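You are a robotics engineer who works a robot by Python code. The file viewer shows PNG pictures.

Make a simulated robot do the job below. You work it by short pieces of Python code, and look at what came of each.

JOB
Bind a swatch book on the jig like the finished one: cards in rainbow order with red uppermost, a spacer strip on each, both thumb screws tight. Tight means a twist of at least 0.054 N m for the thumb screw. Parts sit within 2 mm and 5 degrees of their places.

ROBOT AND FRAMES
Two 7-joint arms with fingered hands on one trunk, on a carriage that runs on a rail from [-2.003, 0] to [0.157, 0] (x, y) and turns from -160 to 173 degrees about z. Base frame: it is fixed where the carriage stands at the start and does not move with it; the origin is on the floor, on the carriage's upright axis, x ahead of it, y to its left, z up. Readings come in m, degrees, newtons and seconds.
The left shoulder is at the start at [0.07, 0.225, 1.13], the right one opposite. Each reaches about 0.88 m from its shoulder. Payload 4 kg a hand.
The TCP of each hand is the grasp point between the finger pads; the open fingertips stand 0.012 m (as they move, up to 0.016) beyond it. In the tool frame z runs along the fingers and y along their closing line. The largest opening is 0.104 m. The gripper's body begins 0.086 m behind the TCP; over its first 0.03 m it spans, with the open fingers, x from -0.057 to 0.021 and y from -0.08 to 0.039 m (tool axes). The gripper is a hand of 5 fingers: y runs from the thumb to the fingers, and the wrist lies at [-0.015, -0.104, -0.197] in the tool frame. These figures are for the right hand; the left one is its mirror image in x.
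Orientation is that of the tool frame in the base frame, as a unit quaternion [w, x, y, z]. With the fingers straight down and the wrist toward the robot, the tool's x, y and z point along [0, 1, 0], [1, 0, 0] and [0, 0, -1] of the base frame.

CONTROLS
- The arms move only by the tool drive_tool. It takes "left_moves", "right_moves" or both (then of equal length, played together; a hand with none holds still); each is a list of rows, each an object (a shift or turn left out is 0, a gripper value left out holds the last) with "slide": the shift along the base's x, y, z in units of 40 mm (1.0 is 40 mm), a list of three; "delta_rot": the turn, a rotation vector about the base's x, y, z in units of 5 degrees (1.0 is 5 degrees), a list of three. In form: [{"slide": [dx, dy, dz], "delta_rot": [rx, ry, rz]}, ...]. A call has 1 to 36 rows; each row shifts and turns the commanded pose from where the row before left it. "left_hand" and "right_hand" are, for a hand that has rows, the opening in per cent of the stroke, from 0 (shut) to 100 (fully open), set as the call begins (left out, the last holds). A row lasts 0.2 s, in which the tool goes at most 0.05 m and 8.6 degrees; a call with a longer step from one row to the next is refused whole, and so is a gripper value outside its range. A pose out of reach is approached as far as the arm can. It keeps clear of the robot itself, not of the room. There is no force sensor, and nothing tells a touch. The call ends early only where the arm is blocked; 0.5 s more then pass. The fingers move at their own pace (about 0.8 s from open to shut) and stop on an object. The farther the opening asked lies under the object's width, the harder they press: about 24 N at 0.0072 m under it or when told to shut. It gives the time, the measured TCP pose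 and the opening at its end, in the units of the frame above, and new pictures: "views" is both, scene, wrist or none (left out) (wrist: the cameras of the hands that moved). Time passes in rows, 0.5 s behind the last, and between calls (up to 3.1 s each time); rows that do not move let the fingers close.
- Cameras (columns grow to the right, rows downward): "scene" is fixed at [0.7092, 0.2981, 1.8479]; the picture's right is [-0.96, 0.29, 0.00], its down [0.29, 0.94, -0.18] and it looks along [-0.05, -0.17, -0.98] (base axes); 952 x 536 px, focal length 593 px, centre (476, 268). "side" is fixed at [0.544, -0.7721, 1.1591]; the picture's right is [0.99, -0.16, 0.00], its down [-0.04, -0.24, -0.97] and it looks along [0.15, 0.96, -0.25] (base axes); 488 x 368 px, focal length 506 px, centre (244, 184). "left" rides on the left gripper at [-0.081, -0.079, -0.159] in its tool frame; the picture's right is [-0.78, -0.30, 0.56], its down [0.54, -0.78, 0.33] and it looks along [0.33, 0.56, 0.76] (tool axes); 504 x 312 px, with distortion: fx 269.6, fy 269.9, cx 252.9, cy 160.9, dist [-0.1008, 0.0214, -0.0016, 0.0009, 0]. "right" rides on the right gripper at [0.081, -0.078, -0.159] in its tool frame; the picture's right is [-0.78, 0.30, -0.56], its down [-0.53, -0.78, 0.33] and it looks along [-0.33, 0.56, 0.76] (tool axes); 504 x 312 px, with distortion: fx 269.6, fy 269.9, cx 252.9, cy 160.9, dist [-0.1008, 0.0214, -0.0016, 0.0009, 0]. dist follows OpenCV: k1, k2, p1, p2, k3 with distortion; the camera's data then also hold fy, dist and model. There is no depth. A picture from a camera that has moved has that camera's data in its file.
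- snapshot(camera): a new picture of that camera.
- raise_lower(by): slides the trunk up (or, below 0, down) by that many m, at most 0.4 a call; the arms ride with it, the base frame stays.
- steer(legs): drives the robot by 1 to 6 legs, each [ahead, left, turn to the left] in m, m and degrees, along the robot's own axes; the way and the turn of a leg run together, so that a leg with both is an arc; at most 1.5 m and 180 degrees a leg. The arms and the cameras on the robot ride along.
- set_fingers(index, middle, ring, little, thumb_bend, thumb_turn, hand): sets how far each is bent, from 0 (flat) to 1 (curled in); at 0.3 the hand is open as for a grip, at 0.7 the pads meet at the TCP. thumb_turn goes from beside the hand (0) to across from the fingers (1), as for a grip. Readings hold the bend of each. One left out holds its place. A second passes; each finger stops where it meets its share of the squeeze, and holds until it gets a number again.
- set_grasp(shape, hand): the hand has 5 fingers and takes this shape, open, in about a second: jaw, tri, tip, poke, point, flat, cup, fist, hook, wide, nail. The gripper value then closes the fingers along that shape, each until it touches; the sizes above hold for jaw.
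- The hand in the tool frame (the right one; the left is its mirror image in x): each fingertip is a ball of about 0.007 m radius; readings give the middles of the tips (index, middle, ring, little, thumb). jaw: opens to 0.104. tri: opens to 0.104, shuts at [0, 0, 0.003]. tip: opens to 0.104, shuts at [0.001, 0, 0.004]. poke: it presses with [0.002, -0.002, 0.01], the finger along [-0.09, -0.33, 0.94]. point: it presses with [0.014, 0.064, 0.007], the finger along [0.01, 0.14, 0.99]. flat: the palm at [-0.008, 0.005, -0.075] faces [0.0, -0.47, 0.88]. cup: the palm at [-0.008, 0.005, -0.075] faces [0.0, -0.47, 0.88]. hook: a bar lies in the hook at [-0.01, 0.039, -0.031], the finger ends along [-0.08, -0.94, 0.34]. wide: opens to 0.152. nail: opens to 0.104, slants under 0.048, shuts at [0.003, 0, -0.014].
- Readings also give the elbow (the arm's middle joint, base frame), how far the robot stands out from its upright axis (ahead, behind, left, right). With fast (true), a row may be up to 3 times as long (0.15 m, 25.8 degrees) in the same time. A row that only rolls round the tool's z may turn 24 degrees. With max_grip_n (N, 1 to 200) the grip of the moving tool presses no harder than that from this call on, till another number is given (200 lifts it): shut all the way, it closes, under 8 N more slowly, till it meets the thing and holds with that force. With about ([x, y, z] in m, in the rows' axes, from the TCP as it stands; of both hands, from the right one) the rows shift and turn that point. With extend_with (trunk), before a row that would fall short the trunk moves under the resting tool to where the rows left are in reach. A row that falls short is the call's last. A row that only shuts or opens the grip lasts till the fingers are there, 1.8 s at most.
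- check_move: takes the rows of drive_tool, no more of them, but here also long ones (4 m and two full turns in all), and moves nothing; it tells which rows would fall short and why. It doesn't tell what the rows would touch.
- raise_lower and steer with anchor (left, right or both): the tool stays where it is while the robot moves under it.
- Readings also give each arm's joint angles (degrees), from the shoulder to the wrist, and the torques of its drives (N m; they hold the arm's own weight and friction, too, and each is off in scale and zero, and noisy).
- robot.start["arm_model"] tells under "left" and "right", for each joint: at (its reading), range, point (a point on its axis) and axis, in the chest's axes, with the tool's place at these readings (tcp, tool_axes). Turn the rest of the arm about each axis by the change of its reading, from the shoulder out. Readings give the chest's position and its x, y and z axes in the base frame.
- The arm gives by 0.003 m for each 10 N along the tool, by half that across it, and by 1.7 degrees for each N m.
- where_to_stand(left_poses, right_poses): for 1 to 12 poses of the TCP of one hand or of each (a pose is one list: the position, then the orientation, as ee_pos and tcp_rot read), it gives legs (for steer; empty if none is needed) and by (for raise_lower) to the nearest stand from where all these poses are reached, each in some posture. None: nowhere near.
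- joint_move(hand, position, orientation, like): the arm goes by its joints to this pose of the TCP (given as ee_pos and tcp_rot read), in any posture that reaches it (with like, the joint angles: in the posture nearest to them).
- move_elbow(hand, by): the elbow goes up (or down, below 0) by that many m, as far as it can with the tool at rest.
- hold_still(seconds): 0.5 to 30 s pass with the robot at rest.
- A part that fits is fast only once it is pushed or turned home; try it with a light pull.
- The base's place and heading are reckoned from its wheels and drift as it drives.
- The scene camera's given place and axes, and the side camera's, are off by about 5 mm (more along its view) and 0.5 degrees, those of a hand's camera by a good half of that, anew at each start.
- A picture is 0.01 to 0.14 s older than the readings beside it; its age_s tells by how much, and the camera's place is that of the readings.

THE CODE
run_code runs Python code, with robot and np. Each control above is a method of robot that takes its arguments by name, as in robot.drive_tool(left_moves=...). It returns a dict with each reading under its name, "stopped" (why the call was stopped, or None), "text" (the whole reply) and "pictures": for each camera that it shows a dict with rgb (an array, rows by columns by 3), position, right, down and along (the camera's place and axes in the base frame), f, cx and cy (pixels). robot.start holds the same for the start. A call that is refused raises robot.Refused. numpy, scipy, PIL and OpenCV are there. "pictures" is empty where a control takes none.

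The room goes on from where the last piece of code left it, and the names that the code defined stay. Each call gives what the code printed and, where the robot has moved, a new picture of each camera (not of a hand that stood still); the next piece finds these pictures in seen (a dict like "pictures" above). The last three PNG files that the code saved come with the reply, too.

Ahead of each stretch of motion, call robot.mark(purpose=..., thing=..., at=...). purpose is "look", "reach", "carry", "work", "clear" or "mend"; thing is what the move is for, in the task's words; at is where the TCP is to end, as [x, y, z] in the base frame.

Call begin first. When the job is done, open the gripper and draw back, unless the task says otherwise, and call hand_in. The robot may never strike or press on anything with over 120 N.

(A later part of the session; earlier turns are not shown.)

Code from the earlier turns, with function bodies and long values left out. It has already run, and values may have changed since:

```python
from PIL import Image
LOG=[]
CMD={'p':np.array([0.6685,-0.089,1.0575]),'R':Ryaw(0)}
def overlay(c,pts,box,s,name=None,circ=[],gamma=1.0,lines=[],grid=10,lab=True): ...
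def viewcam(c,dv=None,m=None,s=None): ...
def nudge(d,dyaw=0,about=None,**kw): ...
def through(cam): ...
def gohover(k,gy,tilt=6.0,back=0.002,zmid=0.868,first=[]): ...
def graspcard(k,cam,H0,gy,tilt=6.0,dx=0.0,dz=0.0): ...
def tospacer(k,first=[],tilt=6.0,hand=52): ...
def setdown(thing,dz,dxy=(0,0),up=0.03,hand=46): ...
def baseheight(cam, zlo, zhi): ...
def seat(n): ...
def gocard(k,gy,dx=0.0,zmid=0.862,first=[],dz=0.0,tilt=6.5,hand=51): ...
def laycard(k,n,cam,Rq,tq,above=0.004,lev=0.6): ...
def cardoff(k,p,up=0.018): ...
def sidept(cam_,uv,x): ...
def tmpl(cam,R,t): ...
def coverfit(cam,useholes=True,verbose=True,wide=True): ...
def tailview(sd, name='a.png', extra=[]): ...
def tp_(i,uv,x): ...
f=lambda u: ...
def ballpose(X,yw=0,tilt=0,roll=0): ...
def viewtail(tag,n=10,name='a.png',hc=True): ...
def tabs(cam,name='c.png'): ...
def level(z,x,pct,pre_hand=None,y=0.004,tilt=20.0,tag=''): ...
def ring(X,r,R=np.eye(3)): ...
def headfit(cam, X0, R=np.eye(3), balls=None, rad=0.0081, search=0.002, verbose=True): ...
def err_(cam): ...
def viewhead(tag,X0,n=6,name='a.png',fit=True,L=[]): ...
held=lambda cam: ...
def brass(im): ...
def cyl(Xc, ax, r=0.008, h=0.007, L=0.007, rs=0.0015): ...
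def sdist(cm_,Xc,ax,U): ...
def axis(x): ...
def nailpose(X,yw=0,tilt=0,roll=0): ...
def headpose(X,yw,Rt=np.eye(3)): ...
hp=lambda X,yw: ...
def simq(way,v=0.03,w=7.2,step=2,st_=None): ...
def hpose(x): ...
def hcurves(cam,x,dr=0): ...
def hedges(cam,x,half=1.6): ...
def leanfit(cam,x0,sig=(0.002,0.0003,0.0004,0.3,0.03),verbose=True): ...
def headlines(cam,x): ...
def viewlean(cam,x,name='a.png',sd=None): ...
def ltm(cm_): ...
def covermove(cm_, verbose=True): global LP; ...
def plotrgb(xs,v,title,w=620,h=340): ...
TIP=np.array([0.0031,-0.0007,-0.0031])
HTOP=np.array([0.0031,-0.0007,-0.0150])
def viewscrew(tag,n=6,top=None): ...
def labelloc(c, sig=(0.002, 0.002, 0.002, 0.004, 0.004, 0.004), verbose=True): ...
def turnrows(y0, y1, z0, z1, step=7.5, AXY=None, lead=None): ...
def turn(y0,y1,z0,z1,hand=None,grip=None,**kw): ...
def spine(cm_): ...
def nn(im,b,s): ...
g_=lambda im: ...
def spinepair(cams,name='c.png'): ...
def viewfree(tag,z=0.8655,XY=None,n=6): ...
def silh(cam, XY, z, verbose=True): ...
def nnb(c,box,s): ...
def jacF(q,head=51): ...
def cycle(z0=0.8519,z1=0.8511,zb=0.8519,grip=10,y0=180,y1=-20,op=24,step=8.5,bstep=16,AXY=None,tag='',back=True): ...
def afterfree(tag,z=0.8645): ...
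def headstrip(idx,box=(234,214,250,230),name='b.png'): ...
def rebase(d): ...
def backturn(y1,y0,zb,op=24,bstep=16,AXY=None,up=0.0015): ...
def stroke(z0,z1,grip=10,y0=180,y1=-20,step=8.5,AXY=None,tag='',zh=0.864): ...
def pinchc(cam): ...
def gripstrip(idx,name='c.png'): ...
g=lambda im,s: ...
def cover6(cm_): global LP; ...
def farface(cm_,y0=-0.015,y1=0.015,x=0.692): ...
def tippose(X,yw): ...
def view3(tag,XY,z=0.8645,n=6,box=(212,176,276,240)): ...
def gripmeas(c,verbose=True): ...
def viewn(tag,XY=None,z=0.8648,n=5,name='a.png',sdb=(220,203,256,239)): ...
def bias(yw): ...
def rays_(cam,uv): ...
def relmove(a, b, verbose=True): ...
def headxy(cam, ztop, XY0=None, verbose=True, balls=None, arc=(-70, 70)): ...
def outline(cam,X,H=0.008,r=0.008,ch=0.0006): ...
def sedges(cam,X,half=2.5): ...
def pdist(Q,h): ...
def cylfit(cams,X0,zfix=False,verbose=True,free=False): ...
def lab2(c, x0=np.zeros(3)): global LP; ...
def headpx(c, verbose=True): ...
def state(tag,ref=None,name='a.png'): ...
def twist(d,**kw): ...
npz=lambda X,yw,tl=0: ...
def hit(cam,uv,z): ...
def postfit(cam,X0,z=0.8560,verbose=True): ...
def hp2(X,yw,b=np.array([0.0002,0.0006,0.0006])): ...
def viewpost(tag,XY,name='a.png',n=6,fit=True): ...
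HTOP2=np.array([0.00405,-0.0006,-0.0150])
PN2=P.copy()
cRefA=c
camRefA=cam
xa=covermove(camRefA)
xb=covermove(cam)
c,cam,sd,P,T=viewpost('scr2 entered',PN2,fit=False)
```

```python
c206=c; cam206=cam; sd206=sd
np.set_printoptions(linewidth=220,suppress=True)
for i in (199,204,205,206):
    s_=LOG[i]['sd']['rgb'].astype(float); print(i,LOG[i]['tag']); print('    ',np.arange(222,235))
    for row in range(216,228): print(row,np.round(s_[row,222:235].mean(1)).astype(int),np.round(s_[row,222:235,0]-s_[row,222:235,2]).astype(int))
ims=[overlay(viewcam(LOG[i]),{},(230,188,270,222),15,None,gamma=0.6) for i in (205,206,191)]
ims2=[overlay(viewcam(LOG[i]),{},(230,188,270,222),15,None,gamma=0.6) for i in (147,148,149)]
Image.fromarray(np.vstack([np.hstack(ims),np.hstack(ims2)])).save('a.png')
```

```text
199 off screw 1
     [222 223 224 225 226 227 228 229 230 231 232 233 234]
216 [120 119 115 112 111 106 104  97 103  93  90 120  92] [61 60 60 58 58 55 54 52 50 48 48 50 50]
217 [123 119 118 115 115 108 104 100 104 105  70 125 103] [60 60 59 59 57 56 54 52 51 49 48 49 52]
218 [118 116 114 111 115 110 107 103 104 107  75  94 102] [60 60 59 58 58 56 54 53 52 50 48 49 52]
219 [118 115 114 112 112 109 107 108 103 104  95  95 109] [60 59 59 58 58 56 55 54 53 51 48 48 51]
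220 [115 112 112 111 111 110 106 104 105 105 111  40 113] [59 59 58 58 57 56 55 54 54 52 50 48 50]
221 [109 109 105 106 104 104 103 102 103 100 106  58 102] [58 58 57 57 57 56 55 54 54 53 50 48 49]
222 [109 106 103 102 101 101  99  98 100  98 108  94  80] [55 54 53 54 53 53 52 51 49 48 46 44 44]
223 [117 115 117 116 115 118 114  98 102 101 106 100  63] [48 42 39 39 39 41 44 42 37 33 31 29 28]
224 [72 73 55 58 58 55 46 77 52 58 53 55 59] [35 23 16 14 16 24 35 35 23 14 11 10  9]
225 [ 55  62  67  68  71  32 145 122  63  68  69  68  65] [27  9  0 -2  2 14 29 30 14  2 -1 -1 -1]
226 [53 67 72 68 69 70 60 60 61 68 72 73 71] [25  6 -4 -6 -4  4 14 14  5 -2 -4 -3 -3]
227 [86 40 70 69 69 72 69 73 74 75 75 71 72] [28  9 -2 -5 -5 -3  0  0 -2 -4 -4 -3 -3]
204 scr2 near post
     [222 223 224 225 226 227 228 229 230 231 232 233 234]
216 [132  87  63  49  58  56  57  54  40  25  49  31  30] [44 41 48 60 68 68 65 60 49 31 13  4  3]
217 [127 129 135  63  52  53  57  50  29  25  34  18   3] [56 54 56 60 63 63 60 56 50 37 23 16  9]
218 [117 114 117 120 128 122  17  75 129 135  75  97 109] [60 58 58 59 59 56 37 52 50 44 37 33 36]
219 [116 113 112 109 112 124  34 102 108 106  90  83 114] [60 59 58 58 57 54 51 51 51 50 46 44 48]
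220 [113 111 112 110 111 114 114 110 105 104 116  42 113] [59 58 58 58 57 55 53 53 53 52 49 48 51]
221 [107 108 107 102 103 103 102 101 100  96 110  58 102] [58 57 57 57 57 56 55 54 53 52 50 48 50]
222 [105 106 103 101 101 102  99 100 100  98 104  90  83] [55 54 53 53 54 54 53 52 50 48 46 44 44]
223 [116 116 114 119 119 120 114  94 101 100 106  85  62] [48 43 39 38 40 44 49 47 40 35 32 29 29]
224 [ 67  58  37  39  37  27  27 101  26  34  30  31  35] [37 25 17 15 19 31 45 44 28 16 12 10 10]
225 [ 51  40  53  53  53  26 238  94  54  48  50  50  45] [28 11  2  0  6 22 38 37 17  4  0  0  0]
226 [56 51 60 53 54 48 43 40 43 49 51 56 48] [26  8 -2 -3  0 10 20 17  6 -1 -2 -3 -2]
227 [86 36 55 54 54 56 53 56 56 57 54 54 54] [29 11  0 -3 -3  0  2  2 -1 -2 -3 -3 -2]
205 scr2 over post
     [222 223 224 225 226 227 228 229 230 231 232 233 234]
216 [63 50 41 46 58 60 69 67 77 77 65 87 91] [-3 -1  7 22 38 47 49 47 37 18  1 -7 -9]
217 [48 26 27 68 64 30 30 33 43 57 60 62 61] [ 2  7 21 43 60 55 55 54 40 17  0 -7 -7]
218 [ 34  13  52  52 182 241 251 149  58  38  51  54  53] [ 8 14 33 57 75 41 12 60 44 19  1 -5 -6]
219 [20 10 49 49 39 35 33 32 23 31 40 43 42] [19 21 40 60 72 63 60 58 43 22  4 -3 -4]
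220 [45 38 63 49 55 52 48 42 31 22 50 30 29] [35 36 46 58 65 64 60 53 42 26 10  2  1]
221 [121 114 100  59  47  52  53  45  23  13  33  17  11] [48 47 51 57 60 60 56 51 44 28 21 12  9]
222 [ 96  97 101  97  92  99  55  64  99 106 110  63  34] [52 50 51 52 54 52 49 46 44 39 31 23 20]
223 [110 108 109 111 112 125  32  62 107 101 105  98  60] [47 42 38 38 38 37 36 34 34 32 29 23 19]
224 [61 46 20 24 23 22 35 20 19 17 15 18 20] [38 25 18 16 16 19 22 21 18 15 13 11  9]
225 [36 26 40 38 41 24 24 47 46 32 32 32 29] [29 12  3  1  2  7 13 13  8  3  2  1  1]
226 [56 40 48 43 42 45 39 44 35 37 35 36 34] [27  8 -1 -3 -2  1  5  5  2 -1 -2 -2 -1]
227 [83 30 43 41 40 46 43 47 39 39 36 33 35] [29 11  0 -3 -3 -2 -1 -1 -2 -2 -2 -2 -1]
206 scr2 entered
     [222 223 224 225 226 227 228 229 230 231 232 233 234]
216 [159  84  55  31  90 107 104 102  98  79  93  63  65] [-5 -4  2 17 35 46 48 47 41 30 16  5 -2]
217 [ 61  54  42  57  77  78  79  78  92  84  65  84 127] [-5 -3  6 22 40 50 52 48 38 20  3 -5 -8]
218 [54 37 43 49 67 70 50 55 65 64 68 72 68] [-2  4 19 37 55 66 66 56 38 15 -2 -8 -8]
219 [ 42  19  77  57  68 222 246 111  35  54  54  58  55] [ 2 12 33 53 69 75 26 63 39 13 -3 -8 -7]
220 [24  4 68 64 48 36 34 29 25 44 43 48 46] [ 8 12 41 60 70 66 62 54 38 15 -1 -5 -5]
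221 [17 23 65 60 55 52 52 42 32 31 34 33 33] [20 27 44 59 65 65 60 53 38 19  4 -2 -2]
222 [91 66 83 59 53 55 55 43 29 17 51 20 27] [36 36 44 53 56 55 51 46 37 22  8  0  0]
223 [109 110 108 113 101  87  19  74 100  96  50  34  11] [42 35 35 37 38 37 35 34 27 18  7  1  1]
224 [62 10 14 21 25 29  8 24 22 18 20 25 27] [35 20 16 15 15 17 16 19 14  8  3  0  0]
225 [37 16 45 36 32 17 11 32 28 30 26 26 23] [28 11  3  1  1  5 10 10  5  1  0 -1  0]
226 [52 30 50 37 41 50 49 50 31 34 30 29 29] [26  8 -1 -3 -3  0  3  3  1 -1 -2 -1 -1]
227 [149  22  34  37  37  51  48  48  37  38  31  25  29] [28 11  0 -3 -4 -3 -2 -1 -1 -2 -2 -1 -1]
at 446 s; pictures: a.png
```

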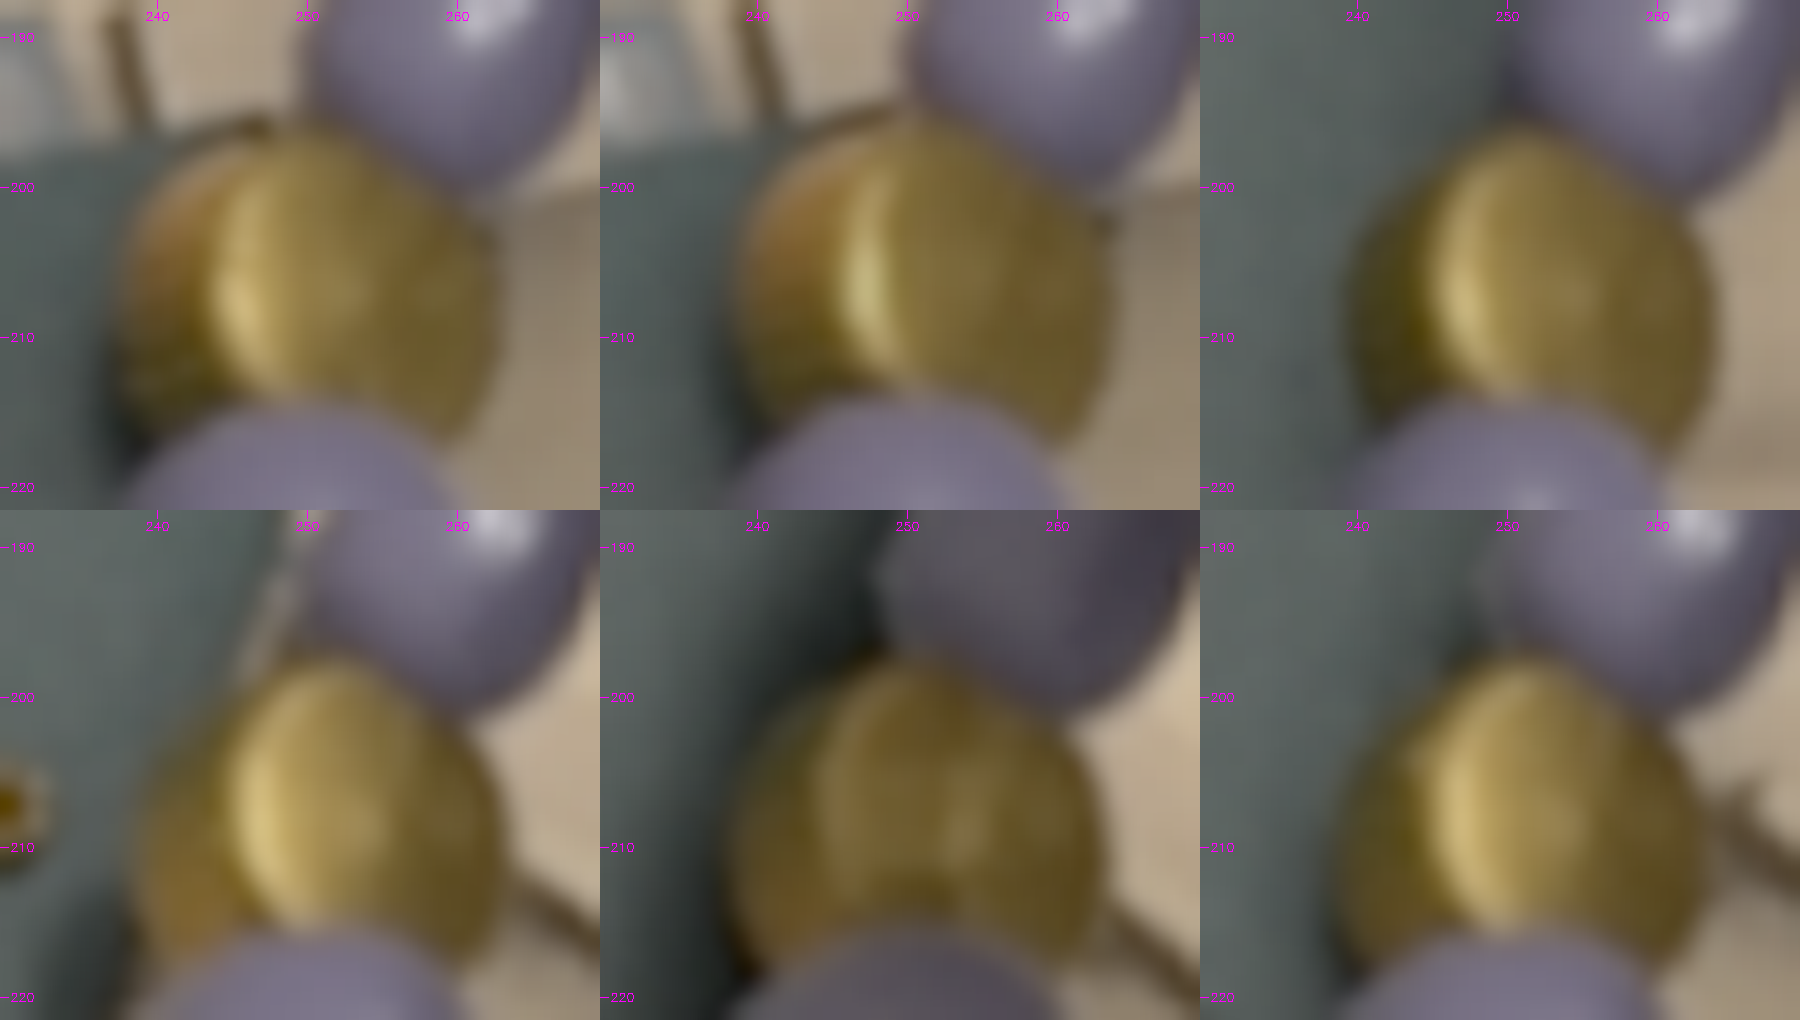

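```python
for i in (186,187,190,192,193,194,198,199):
    k=viewcam(LOG[i]); P_=postfit(k,(0.655,0.127),verbose=False); X_,E_=cylfit([k],[0.681,0.1275,0.8641],zfix=True,verbose=False); Y_,t_=headxy(k,0.8641,verbose=False); cm=covermove(k,verbose=False)
    print(i,LOG[i]['tag'],'post',np.round(1000*P_,2),'head-post cyl',np.round(1000*(X_[:2]-P_),2),'rim',np.round(1000*(Y_-P_),2),'cover',np.round(1000*cm[:2],2),'yaw %.2f'%np.degrees(cm[2]),'post-cover',np.round(1000*(P_-cm[:2]),2),'head-cover',np.round(1000*(X_[:2]-cm[:2]),2))
for i,z in ((204,0.878),(205,0.8717)):
    k=viewcam(LOG[i]); X_,E_=cylfit([k],k['tp']+k['tR']@HTOP2,zfix=True,verbose=False); Y_,t_=headxy(k,X_[2],X_[:2],verbose=False,arc=(-10,70)); cm=covermove(k,verbose=False)
    print(i,'head',np.round(1000*X_,2),np.round(1000*Y_,2),'cover',np.round(1000*cm[:2],2),'head-cover',np.round(1000*(X_[:2]-cm[:2]),2))
k=viewcam(LOG[204]); print('204 post-cover',np.round(1000*(postfit(k,(0.655,0.127),verbose=False)-covermove(k,verbose=False)[:2]),2))
for i in (147,148,149):
    k=viewcam(LOG[i]); X_,E_=cylfit([k],k['tp']+k['tR']@HTOP,zfix=True,verbose=False); cm=covermove(k,verbose=False); print(i,'head',np.round(1000*X_,2),'head-cover',np.round(1000*(X_[:2]-cm[:2]),2))
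k=viewcam(LOG[147]); print('147 posts',1000*postfit(k,(0.681,0.127),verbose=False),1000*postfit(k,(0.656,0.127),verbose=False))
```

```text
186 at 150 b post [655.48 126.57] head-post cyl [25.44  1.11] rim [25.48  1.49] cover [-1.   -0.44] yaw 0.47 post-cover [656.49 127.01] head-cover [681.93 128.13]
187 light 11 post [655.67 126.03] head-post cyl [25.27  0.92] rim [25.29  1.35] cover [-0.85 -1.33] yaw 0.58 post-cover [656.52 127.36] head-cover [681.8  128.28]
190 20 N post [655.14 125.93] head-post cyl [25.89  0.81] rim [25.59  1.31] cover [-1.5  -0.75] yaw 0.57 post-cover [656.64 126.68] head-cover [682.53 127.48]
192 twist 10 post [655.78 125.5 ] head-post cyl [25.83  0.73] rim [25.52  1.18] cover [-0.63 -1.32] yaw 0.32 post-cover [656.41 126.81] head-cover [682.24 127.54]
193 twist 20 post [655.77 126.64] head-post cyl [25.76  0.99] rim [25.59  1.49] cover [-0.49 -0.27] yaw 0.46 post-cover [656.26 126.9 ] head-cover [682.02 127.89]
194 twist 29 post [656.05 125.73] head-post cyl [25.52  0.44] rim [25.44  0.92] cover [-0.53 -1.06] yaw 0.66 post-cover [656.58 126.79] head-cover [682.1  127.23]
198 eased rest post [655.01 125.52] head-post cyl [26.49  0.52] rim [26.76  0.77] cover [-1.55 -1.83] yaw 0.29 post-cover [656.56 127.34] head-cover [683.05 127.86]
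199 off screw 1 post [655.1 127. ] head-post cyl [26.41  0.92] rim [26.57  1.24] cover [-1.27 -0.09] yaw 0.24 post-cover [656.38 127.1 ] head-cover [682.79 128.02]
204 head [656.15 133.58 877.97] [656.06 133.52] cover [-1.36 -0.97] head-cover [657.5  134.54]
205 head [654.81 126.4  871.72] [655.14 126.1 ] cover [-1.46 -1.03] head-cover [656.28 127.43]
204 post-cover [656.39 127.35]
147 head [683.95 135.96 877.09] head-cover [683.95 135.96]
148 head [681.58 126.68 869.08] head-cover [681.64 126.92]
149 head [681.69 127.15 866.52] head-cover [682.16 127.82]
147 posts [682.0698 127.0891] [656.4438 126.9276]
at 446 s; pictures: none, as the robot has not moved
```

```python
r=nudge([0.0005,-0.0008,0.0],nmin=2)
c,cam,sd,P,T=viewpost('scr2 shifted',PN2,fit=False); cm=covermove(cam)
def sidenum(sd,rows=(217,227)):
    s_=sd['rgb'].astype(float); print('    ',np.arange(222,235))
    for row in range(*rows): print(row,np.round(s_[row,222:235].mean(1)).astype(int),np.round(s_[row,222:235,0]-s_[row,222:235,2]).astype(int))
sidenum(sd)
```

```text
t 446.6 stop None p [0.6573 0.1308 0.8522] yaw 140.67 tilt -0.40 0.32 w 0.0119 q [52.2, 73.4, -76.7, 101.8, 113.8, -56.1, -78.3] chest [0.1553, 0.0014, 1.2317]
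   rows 2 meas-cmd mm [0.6619 2.5915 1.9   ]
look 207 scr2 shifted
 loc scr2 shifted j_ln rms 0.04
   tcp(map) [0.6569 0.1306 0.852 ] true-cmd [0.3 2.4 1.7] [ 0.02  0.37 -0.22]
   head in tool [  4.13   0.09 -15.49] 37
   index 261.44 thumb 248.70 head 251.58 (w 25.4)  twist -12.74  ecc -3.49
   head top [0.6549 0.1271 0.867 ] tip [0.6549 0.1271 0.8551] torques [7.13, 6.24, 6.27, 0.94, 0.28, 0.03, 0.01]
   tip-post mm [-0.18  0.72 -1.2 ]
   cover moved [-1.52 -0.73] yaw 0.29 n 7612 cost/n 0.17
     [222 223 224 225 226 227 228 229 230 231 232 233 234]
217 [ 56  52  39  57  61  78  76  74  89  83  65  82 106] [-4 -1  7 21 37 48 51 47 37 19  3 -6 -8]
218 [50 32 56 65 66 65 45 51 67 64 69 76 73] [-2  5 21 40 56 66 66 56 38 14 -3 -9 -9]
219 [ 38  14  76  55  78 220 245 108  33  52  58  59  56] [ 4 13 34 55 72 79 30 64 39 12 -3 -7 -7]
220 [18  3 74 57 47 40 36 27 26 47 45 48 45] [12 10 40 60 72 72 66 51 38 14 -1 -5 -5]
221 [22 13 61 55 55 58 58 47 31 40 34 35 34] [26 27 44 59 66 68 64 54 39 19  4 -2 -3]
222 [88 76 79 57 53 58 55 40 28 24 40 23 26] [39 38 44 53 58 58 54 48 38 23  8  0 -1]
223 [107 108 112 112  99 111  20  82  99  96  46  34  32] [42 35 34 37 39 40 37 35 28 18  7  1  0]
224 [62 12 18 23 23 30  8 19 22 21 25 25 25] [34 21 15 15 16 18 16 19 13  7  2  0 -1]
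225 [37 25 43 36 34 15 13 15 32 29 27 27 24] [28 10  2  0  2  5  9  8  4  1 -1 -1 -1]
226 [51 27 49 38 42 50 46 36 35 35 31 30 32] [27  8 -2 -3 -3 -1  2  2  0 -2 -2 -1 -1]
at 447 s; pictures: scene, side, a.png, b.png
```

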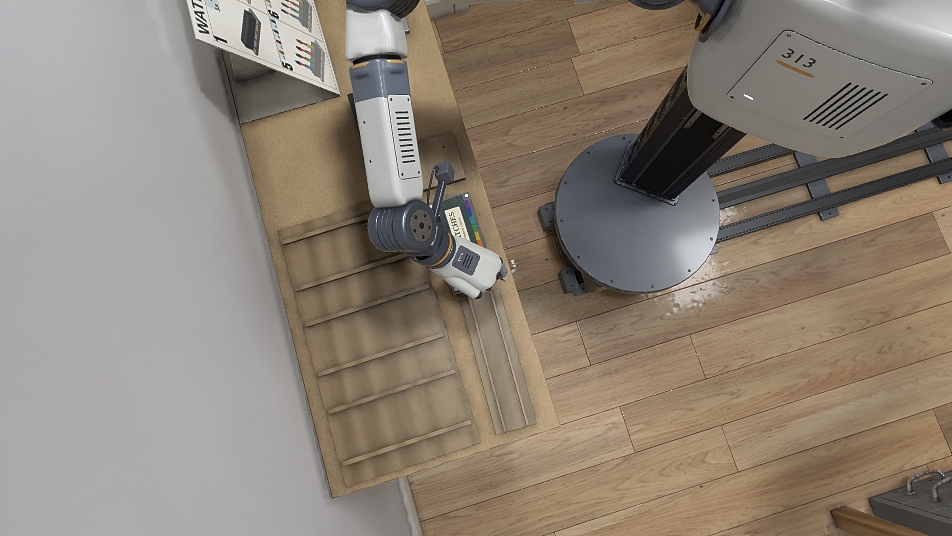

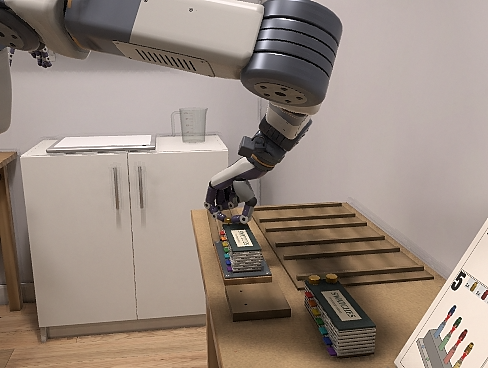

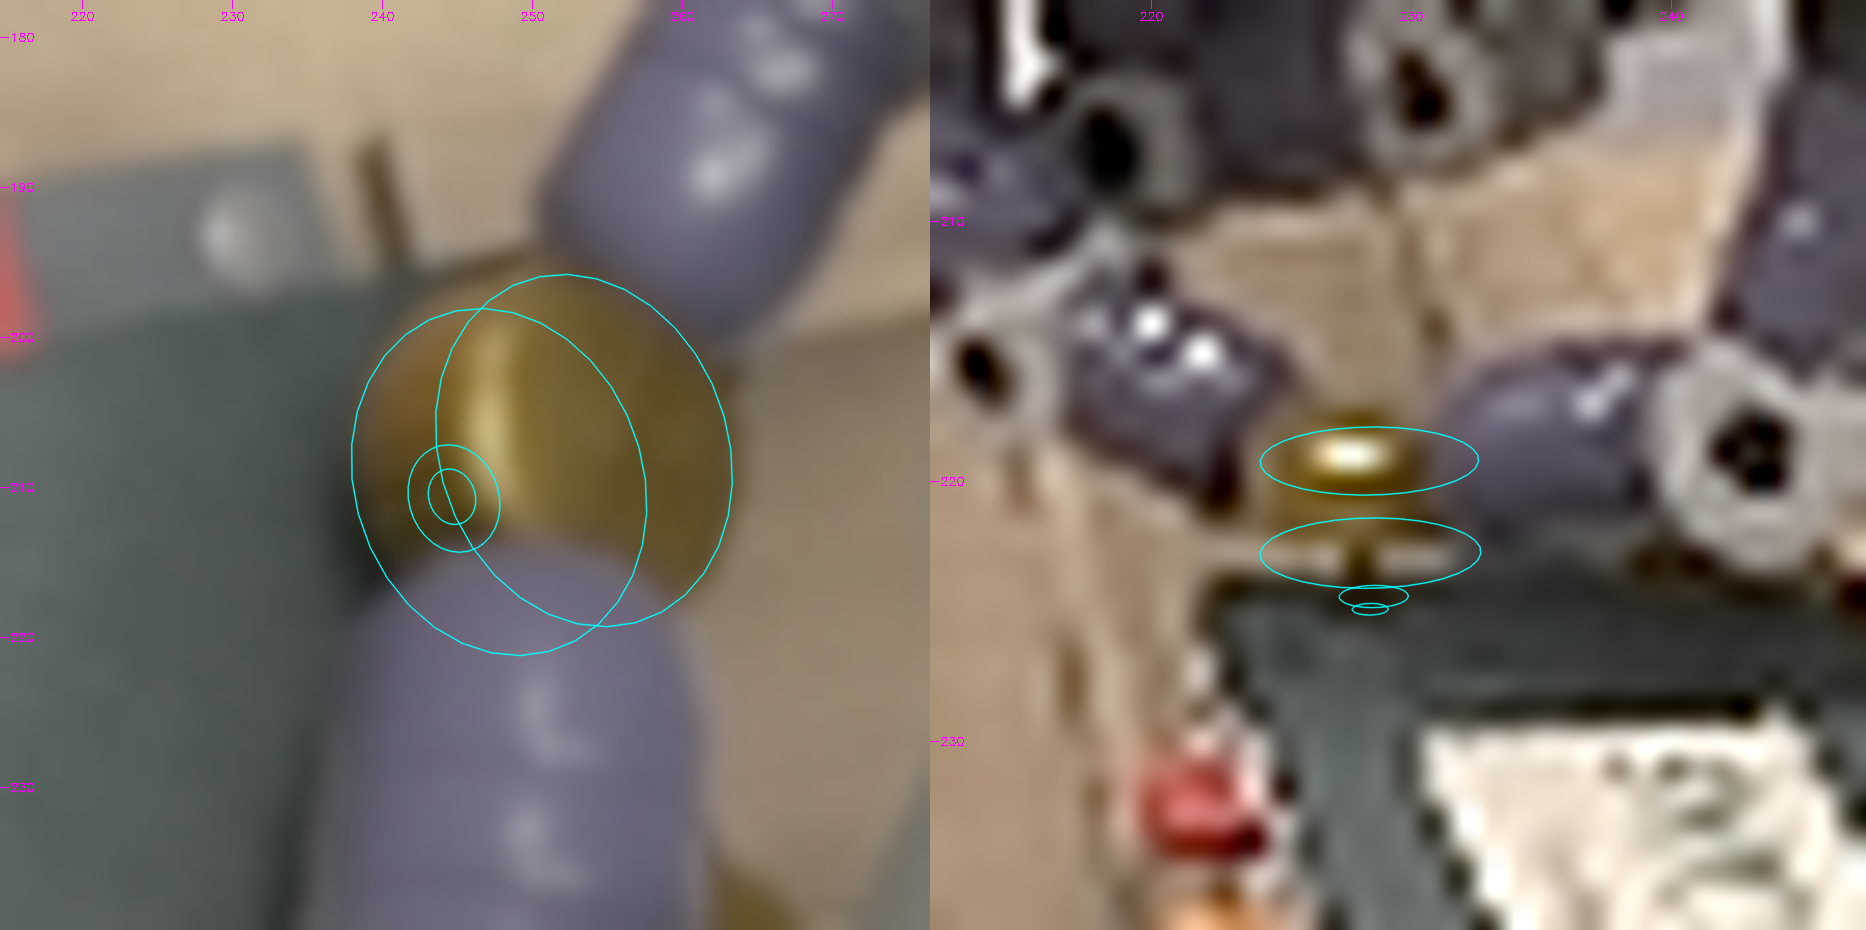

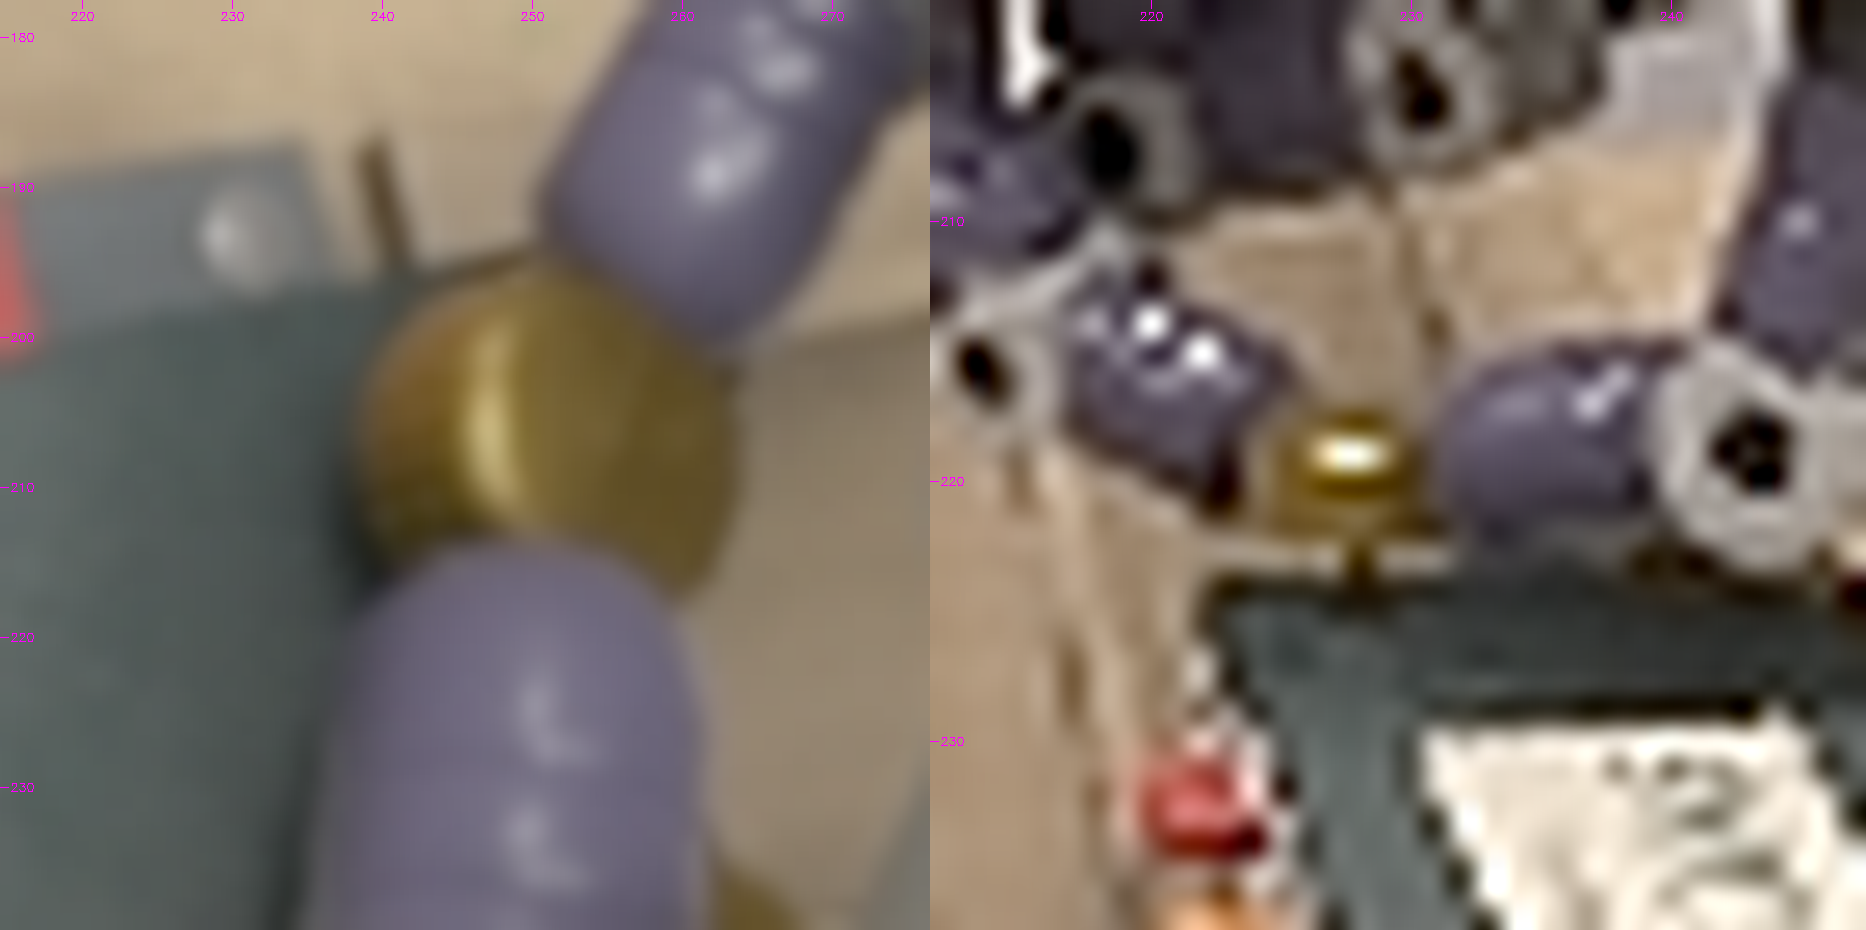

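```python
for i,z in ((205,0.8712),(206,0.8692),(207,0.8692)):
    k=viewcam(LOG[i]); X_,E_=cylfit([k],[0.655,0.127,z],zfix=True,verbose=False); cm=covermove(k,verbose=False)
    print(i,'head',np.round(1000*X_,2),'head-post',np.round(1000*(X_[:2]-cm[:2])-[656.45,127.45],2))
    X_,E_=cylfit([k,LOG[i]['sd']],[0.655,0.127,z],verbose=True); print('      both: head-post',np.round(1000*(X_[:2]-cm[:2])-[656.45,127.45],2))
for i in (199,):
    k=viewcam(LOG[i]); X_,E_=cylfit([k,LOG[i]['sd']],[0.681,0.127,0.8641],verbose=True)
```

```text
205 head [654.76 126.76 871.2 ] head-post [-0.22  0.34]
   head top [0.6547 0.1268 0.8711] H,r [8. 8.] rms px 1.21 [37, 45]
      both: head-post [-0.24  0.43]
206 head [654.04 126.58 869.2 ] head-post [-0.78 -0.26]
   head top [0.6537 0.1282 0.867 ] H,r [8. 8.] rms px 1.11 [36, 47]
      both: head-post [-1.11  1.38]
207 head [654.38 126.31 869.2 ] head-post [-0.55 -0.4 ]
   head top [0.654  0.128  0.8669] H,r [8. 8.] rms px 1.10 [37, 47]
      both: head-post [-0.95  1.31]
   head top [0.6817 0.1284 0.8633] H,r [8. 8.] rms px 1.00 [50, 58]
at 447 s; pictures: none, as the robot has not moved
```

```python
robot.mark(purpose='mend',thing='thumb screw',at=[0.657,0.131,0.863])
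r=nudge([0,0.0003,0.0122],v=0.005)
c,cam,sd,P,T=viewpost('scr2 lifted',PN2,fit=True); cm=covermove(cam); sidenum(sd,(211,227))
```

```text
t 447.5 stop None p [0.6567 0.1291 0.8623] yaw 140.67 tilt -0.30 0.37 w 0.0113 q [52.8, 74.1, -76.1, 102.9, 113.9, -56.9, -77.3] chest [0.1555, 0.0014, 1.2316]
   rows 3 meas-cmd mm [ 0.0619  0.5915 -0.2   ]
look 208 scr2 lifted
 loc scr2 lifted  rms 0.00
   tcp(map) [0.657  0.1293 0.8624] true-cmd [ 0.3  0.8 -0.1] [-0.    0.32 -0.22]
   head in tool [  4.9   -0.86 -15.49] 36
   index 261.29 thumb 247.85 head 250.00 (w 26.2)  twist -13.44  ecc -4.57
   head top [0.655  0.1258 0.8775] tip [0.6549 0.1258 0.8656] torques [8.17, 6.92, 9.11, 1.11, 0.74, 0.09, 0.06]
   post [0.6533 0.1287] r 3.78
   tip-post mm [ 1.55 -2.94  9.26]
   cover moved [-1.37 -1.34] yaw 0.31 n 7684 cost/n 0.16
     [222 223 224 225 226 227 228 229 230 231 232 233 234]
211 [159 100  58  48  93 105 103  95  85 133  92  53  58] [-6 -6 -1 11 29 44 50 49 47 41 28 15  6]
212 [ 62  59  50  34  62 115 106 105  90 118  59  76  89] [-6 -5 -2 10 26 42 48 46 40 26  9 -2 -6]
213 [ 53  44  43  43  66  55  57  56  62  65  74 102 100] [-4  0  9 22 35 45 48 46 34 14 -2 -8 -9]
214 [39 27 40 56 48 41 31 40 55 64 65 63 61] [ 2  9 24 41 51 55 55 50 34 10 -5 -9 -8]
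215 [ 24  13  63  54  85 252 252 105  38  53  59  57  54] [ 9 17 37 53 61 10  9 55 37 12 -3 -7 -7]
216 [16  6 56 51 34 30 28 23 24 41 52 48 48] [21 17 43 58 62 55 52 44 38 16  0 -5 -5]
217 [48 45 35 46 46 46 49 41 32 35 41 37 34] [37 39 49 58 61 59 56 51 39 22  7  0  0]
218 [129 133 119  58  33  40  44  33  21  18  27  20  20] [52 51 54 57 58 56 53 49 41 31 18 10  9]
219 [114 113 115 122 112 125  19  84 110 126 107  30  54] [58 57 57 57 56 54 40 48 48 43 34 27 26]
220 [110 109 108 113 114 128  10 103 109 108 117  58 139] [58 58 58 58 56 53 27 50 52 51 47 43 43]
221 [108 107 105 107 106 109  98 109 101 101 107  62 108] [58 57 58 58 57 55 53 53 54 54 52 50 51]
222 [109 105 102 102 101 103 106 102  99  99 102  97  85] [56 55 55 54 54 54 53 51 51 50 49 46 47]
223 [119 119 116 121 121 124 127 106 105 101 106  96  58] [49 45 42 41 40 41 41 39 37 35 34 32 32]
224 [63 51 57 27 31 35 35 19 25 22 23 23 24] [38 27 21 18 17 18 21 21 18 15 13 12 12]
225 [45 32 41 43 49 26  0 51 45 40 36 37 37] [29 12  4  2  1  4  0 10  7  3  1  1  1]
226 [54 43 53 45 48 52 53 46 40 42 43 40 40] [27  8 -1 -3 -4 -2  1  3  2  0 -2 -2 -2]
at 448 s; pictures: scene, right, side, a.png, b.png
```

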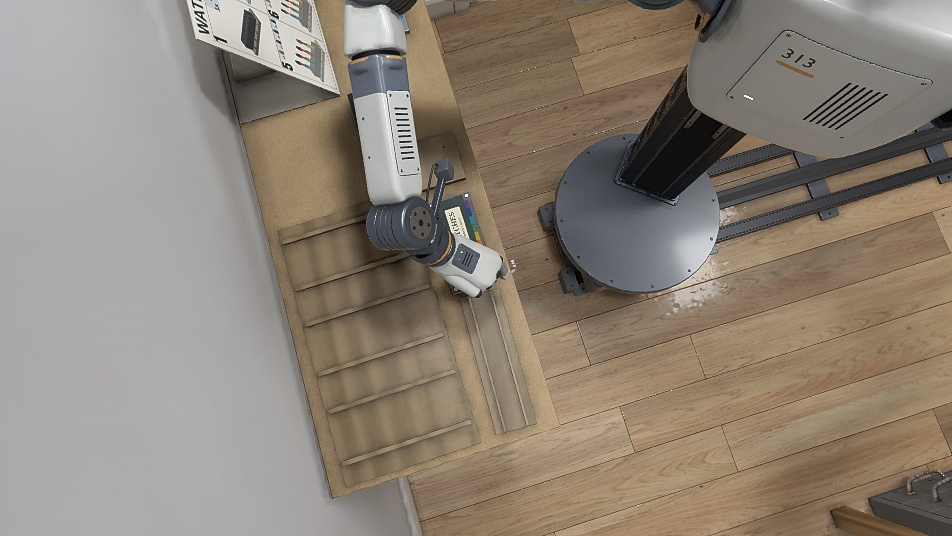

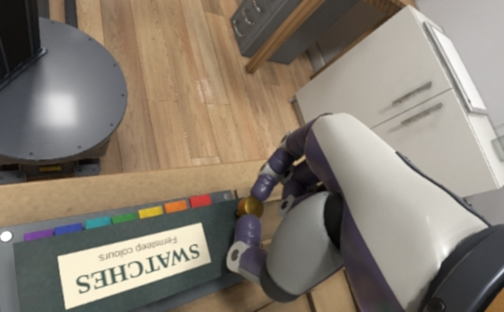

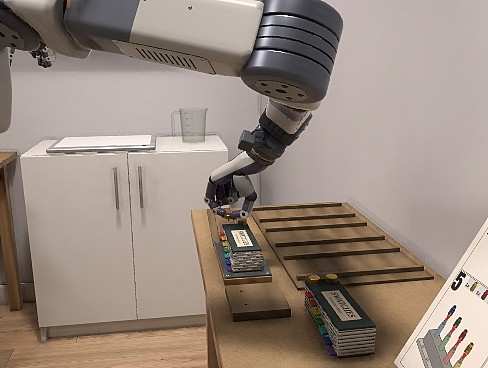

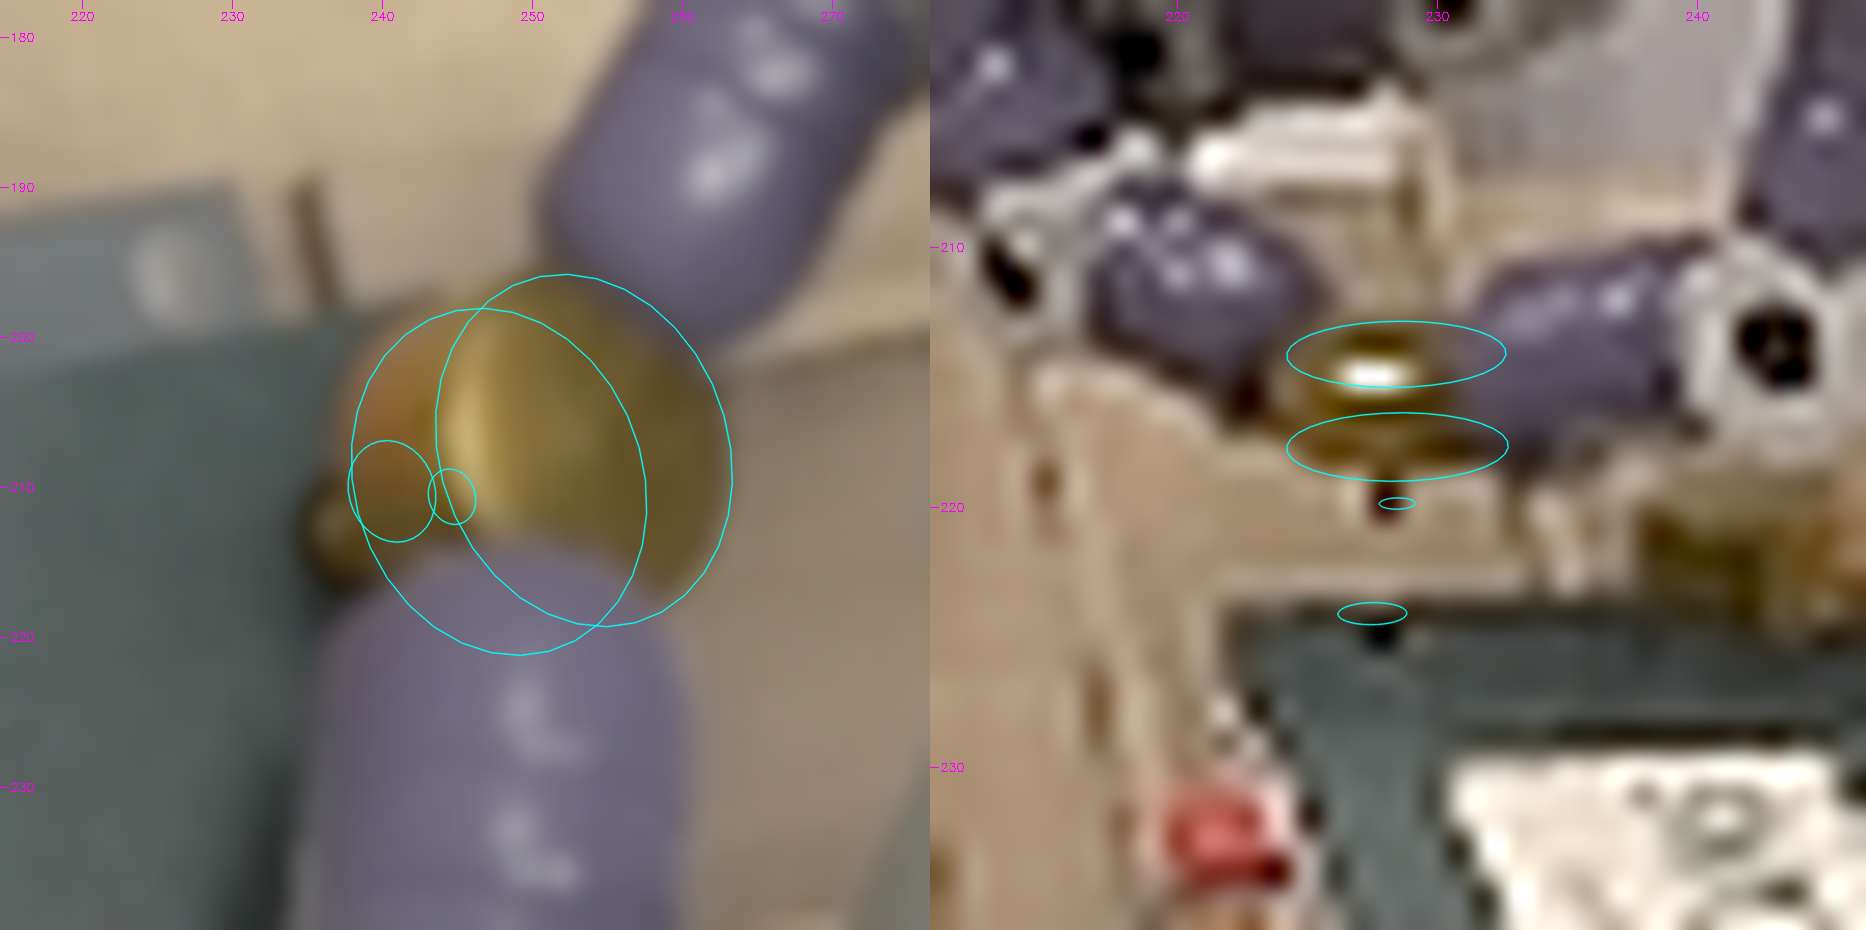

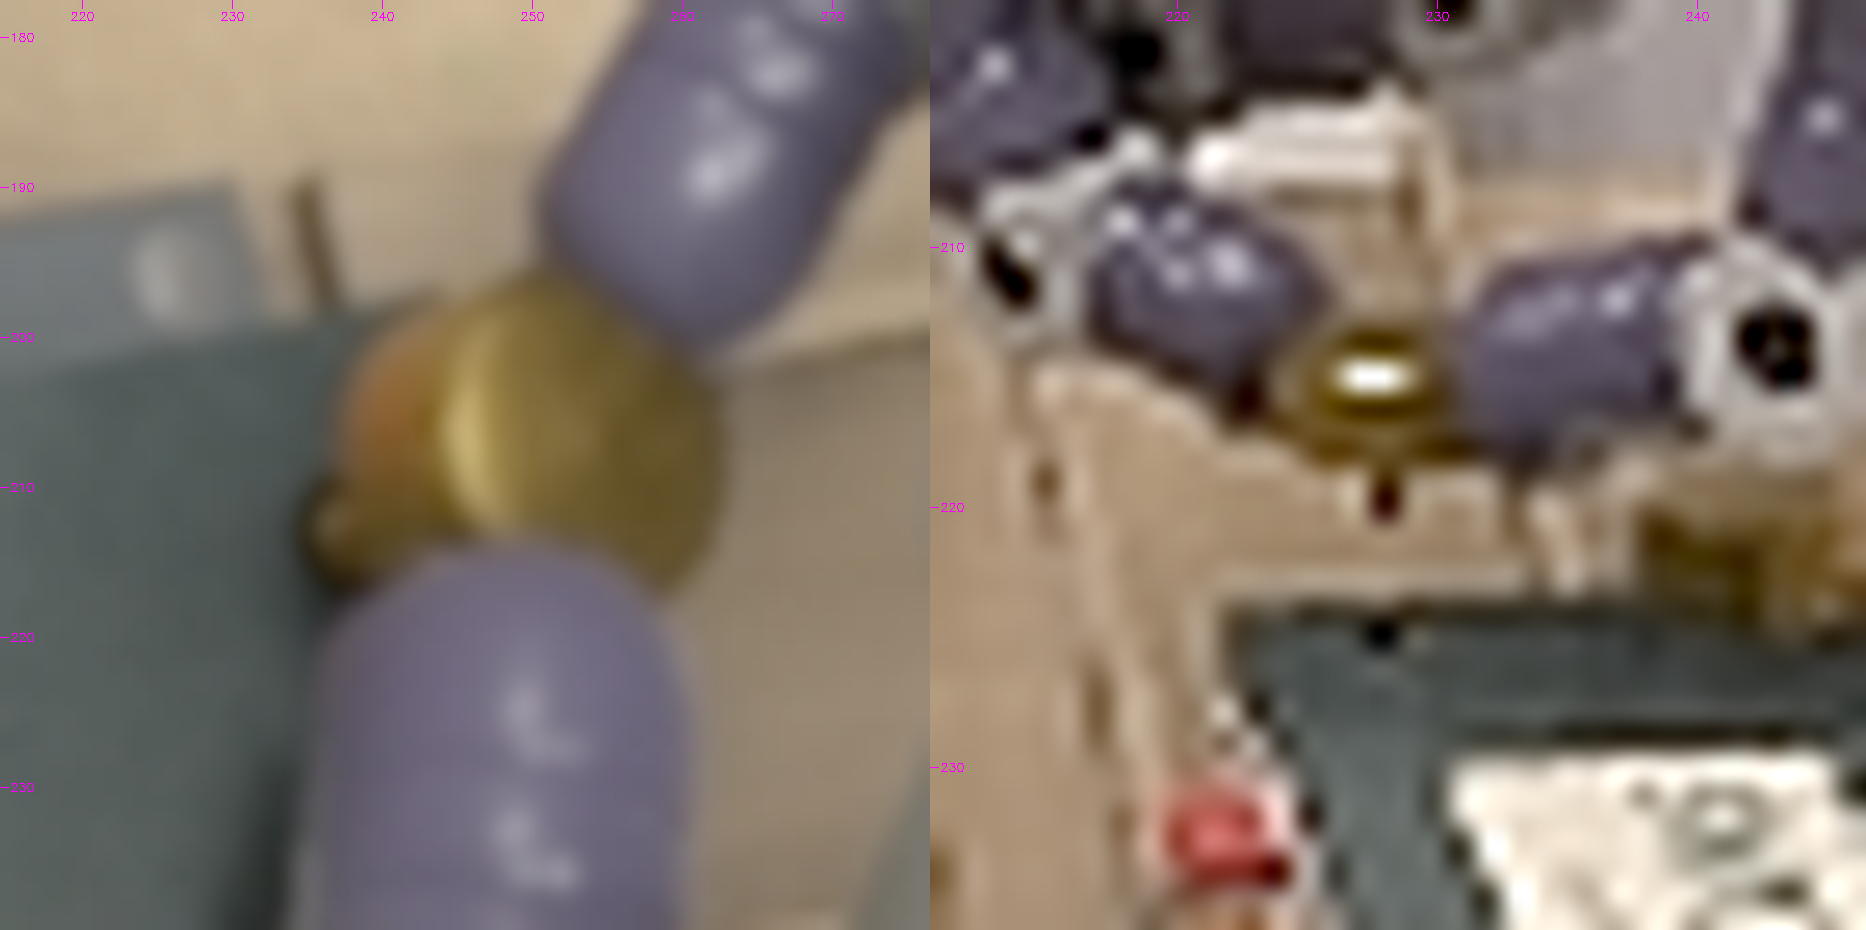

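```python
def headpost(i):
    k=viewcam(LOG[i]); X_,E_=cylfit([k],k['tp']+k['tR']@HTOP2,zfix=True,verbose=False); cm=covermove(k,verbose=False); d=1000*(X_[:2]-cm[:2])-[656.45,127.45]
    print('   head',np.round(1000*X_,2),'head-post',np.round(d,2),' hand-cover',np.round(1000*(k['tp'][:2]-cm[:2]),2)); return d
for i in (205,206,207,208): headpost(i)
print(CMD['p'])
robot.mark(purpose='carry',thing='thumb screw',at=[0.6575,0.130,0.851])
r=nudge([0.0003,0.0002,-0.0066],v=0.003)
c,cam,sd,P,T=viewpost('scr2 over post b',PN2,fit=False); headpost(len(LOG)-1); sidenum(sd,(215,227))
```

```text
head [654.81 126.4  871.72] head-post [-0.17 -0.02]  hand-cover [658.65 131.2 ]
   head [653.89 128.1  866.98] head-post [-0.93  1.26]  hand-cover [658.35 131.36]
   head [654.19 127.85 866.99] head-post [-0.74  1.13]  hand-cover [658.45 131.36]
   head [654.57 125.28 877.46] head-post [-0.51 -0.82]  hand-cover [658.34 130.62]
[0.6566 0.1285 0.8625]
t 448.4 stop None p [0.6575 0.1297 0.8563] yaw 140.67 tilt -0.30 0.37 w 0.0113 q [52.2, 73.7, -76.2, 102.3, 113.8, -56.5, -77.9] chest [0.1557, 0.0015, 1.2317]
   rows 3 meas-cmd mm [0.5619 0.9915 0.4   ]
look 209 scr2 over post b
 loc scr2 over post b j_ln rms 0.04
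   tcp(map) [0.6569 0.1297 0.8563] true-cmd [-0.1  1.   0.4] [-0.02  0.34 -0.2 ]
   head in tool [  4.85  -0.43 -15.49] 36
   index 261.28 thumb 247.87 head 250.55 (w 25.3)  twist -13.41  ecc -4.02
   head top [0.6549 0.1262 0.8713] tip [0.6548 0.1262 0.8594] torques [7.6, 6.21, 8.74, 0.7, 0.59, 0.22, 0.03]
   tip-post mm [-0.23 -0.16  3.14]
   head [654.18 126.07 871.34] head-post [-0.59 -0.59]  hand-cover [658.56 130.52]
     [222 223 224 225 226 227 228 229 230 231 232 233 234]
215 [ 71  68  59  40  36 110  99 103  98  72  68  69  78] [-6 -5 -3  6 22 37 45 45 37 23  9  0 -5]
216 [ 63  52  43  51  47  60  63  65  85  69  68 100 122] [-3 -1  6 18 32 43 47 44 33 14  0 -6 -8]
217 [51 29 23 52 42 26 26 25 34 55 64 64 60] [ 2  6 20 38 54 49 49 46 34 12 -2 -7 -7]
218 [ 34  11  56  62 129 228 248 127  40  51  55  55  53] [10 15 33 56 73 67 21 60 38 14 -1 -5 -6]
219 [18  7 69 61 46 38 36 29 24 33 45 45 45] [21 18 41 62 75 70 66 54 40 17  2 -3 -4]
220 [45 19 44 60 57 57 58 46 38 42 28 32 33] [35 35 47 63 70 70 65 55 40 22  7  0  0]
221 [121 117  94  48  52  55  53  43  22  14  45  18  16] [48 47 53 61 64 63 58 51 42 28 17  8  7]
222 [ 96  99 102  97  92  92  37  49  89 106  67  50  32] [52 51 52 54 55 53 49 44 41 35 27 19 16]
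223 [110 108 106 111 112 127  41  61 107  99 109 102  60] [48 43 40 39 38 37 36 33 31 30 26 21 18]
224 [61 43 47 19 21 24 34 17 19 17 17 18 19] [38 27 20 17 17 20 22 22 17 14 12 10  9]
225 [38 26 37 38 40 21 24 47 40 31 30 30 26] [29 13  4  2  2  7 14 14  8  3  1  1  1]
226 [55 37 47 42 41 41 39 35 34 35 34 34 33] [27  9 -1 -3 -3  1  5  6  2 -1 -2 -2 -1]
at 448 s; pictures: scene, right, side, a.png, b.png
```

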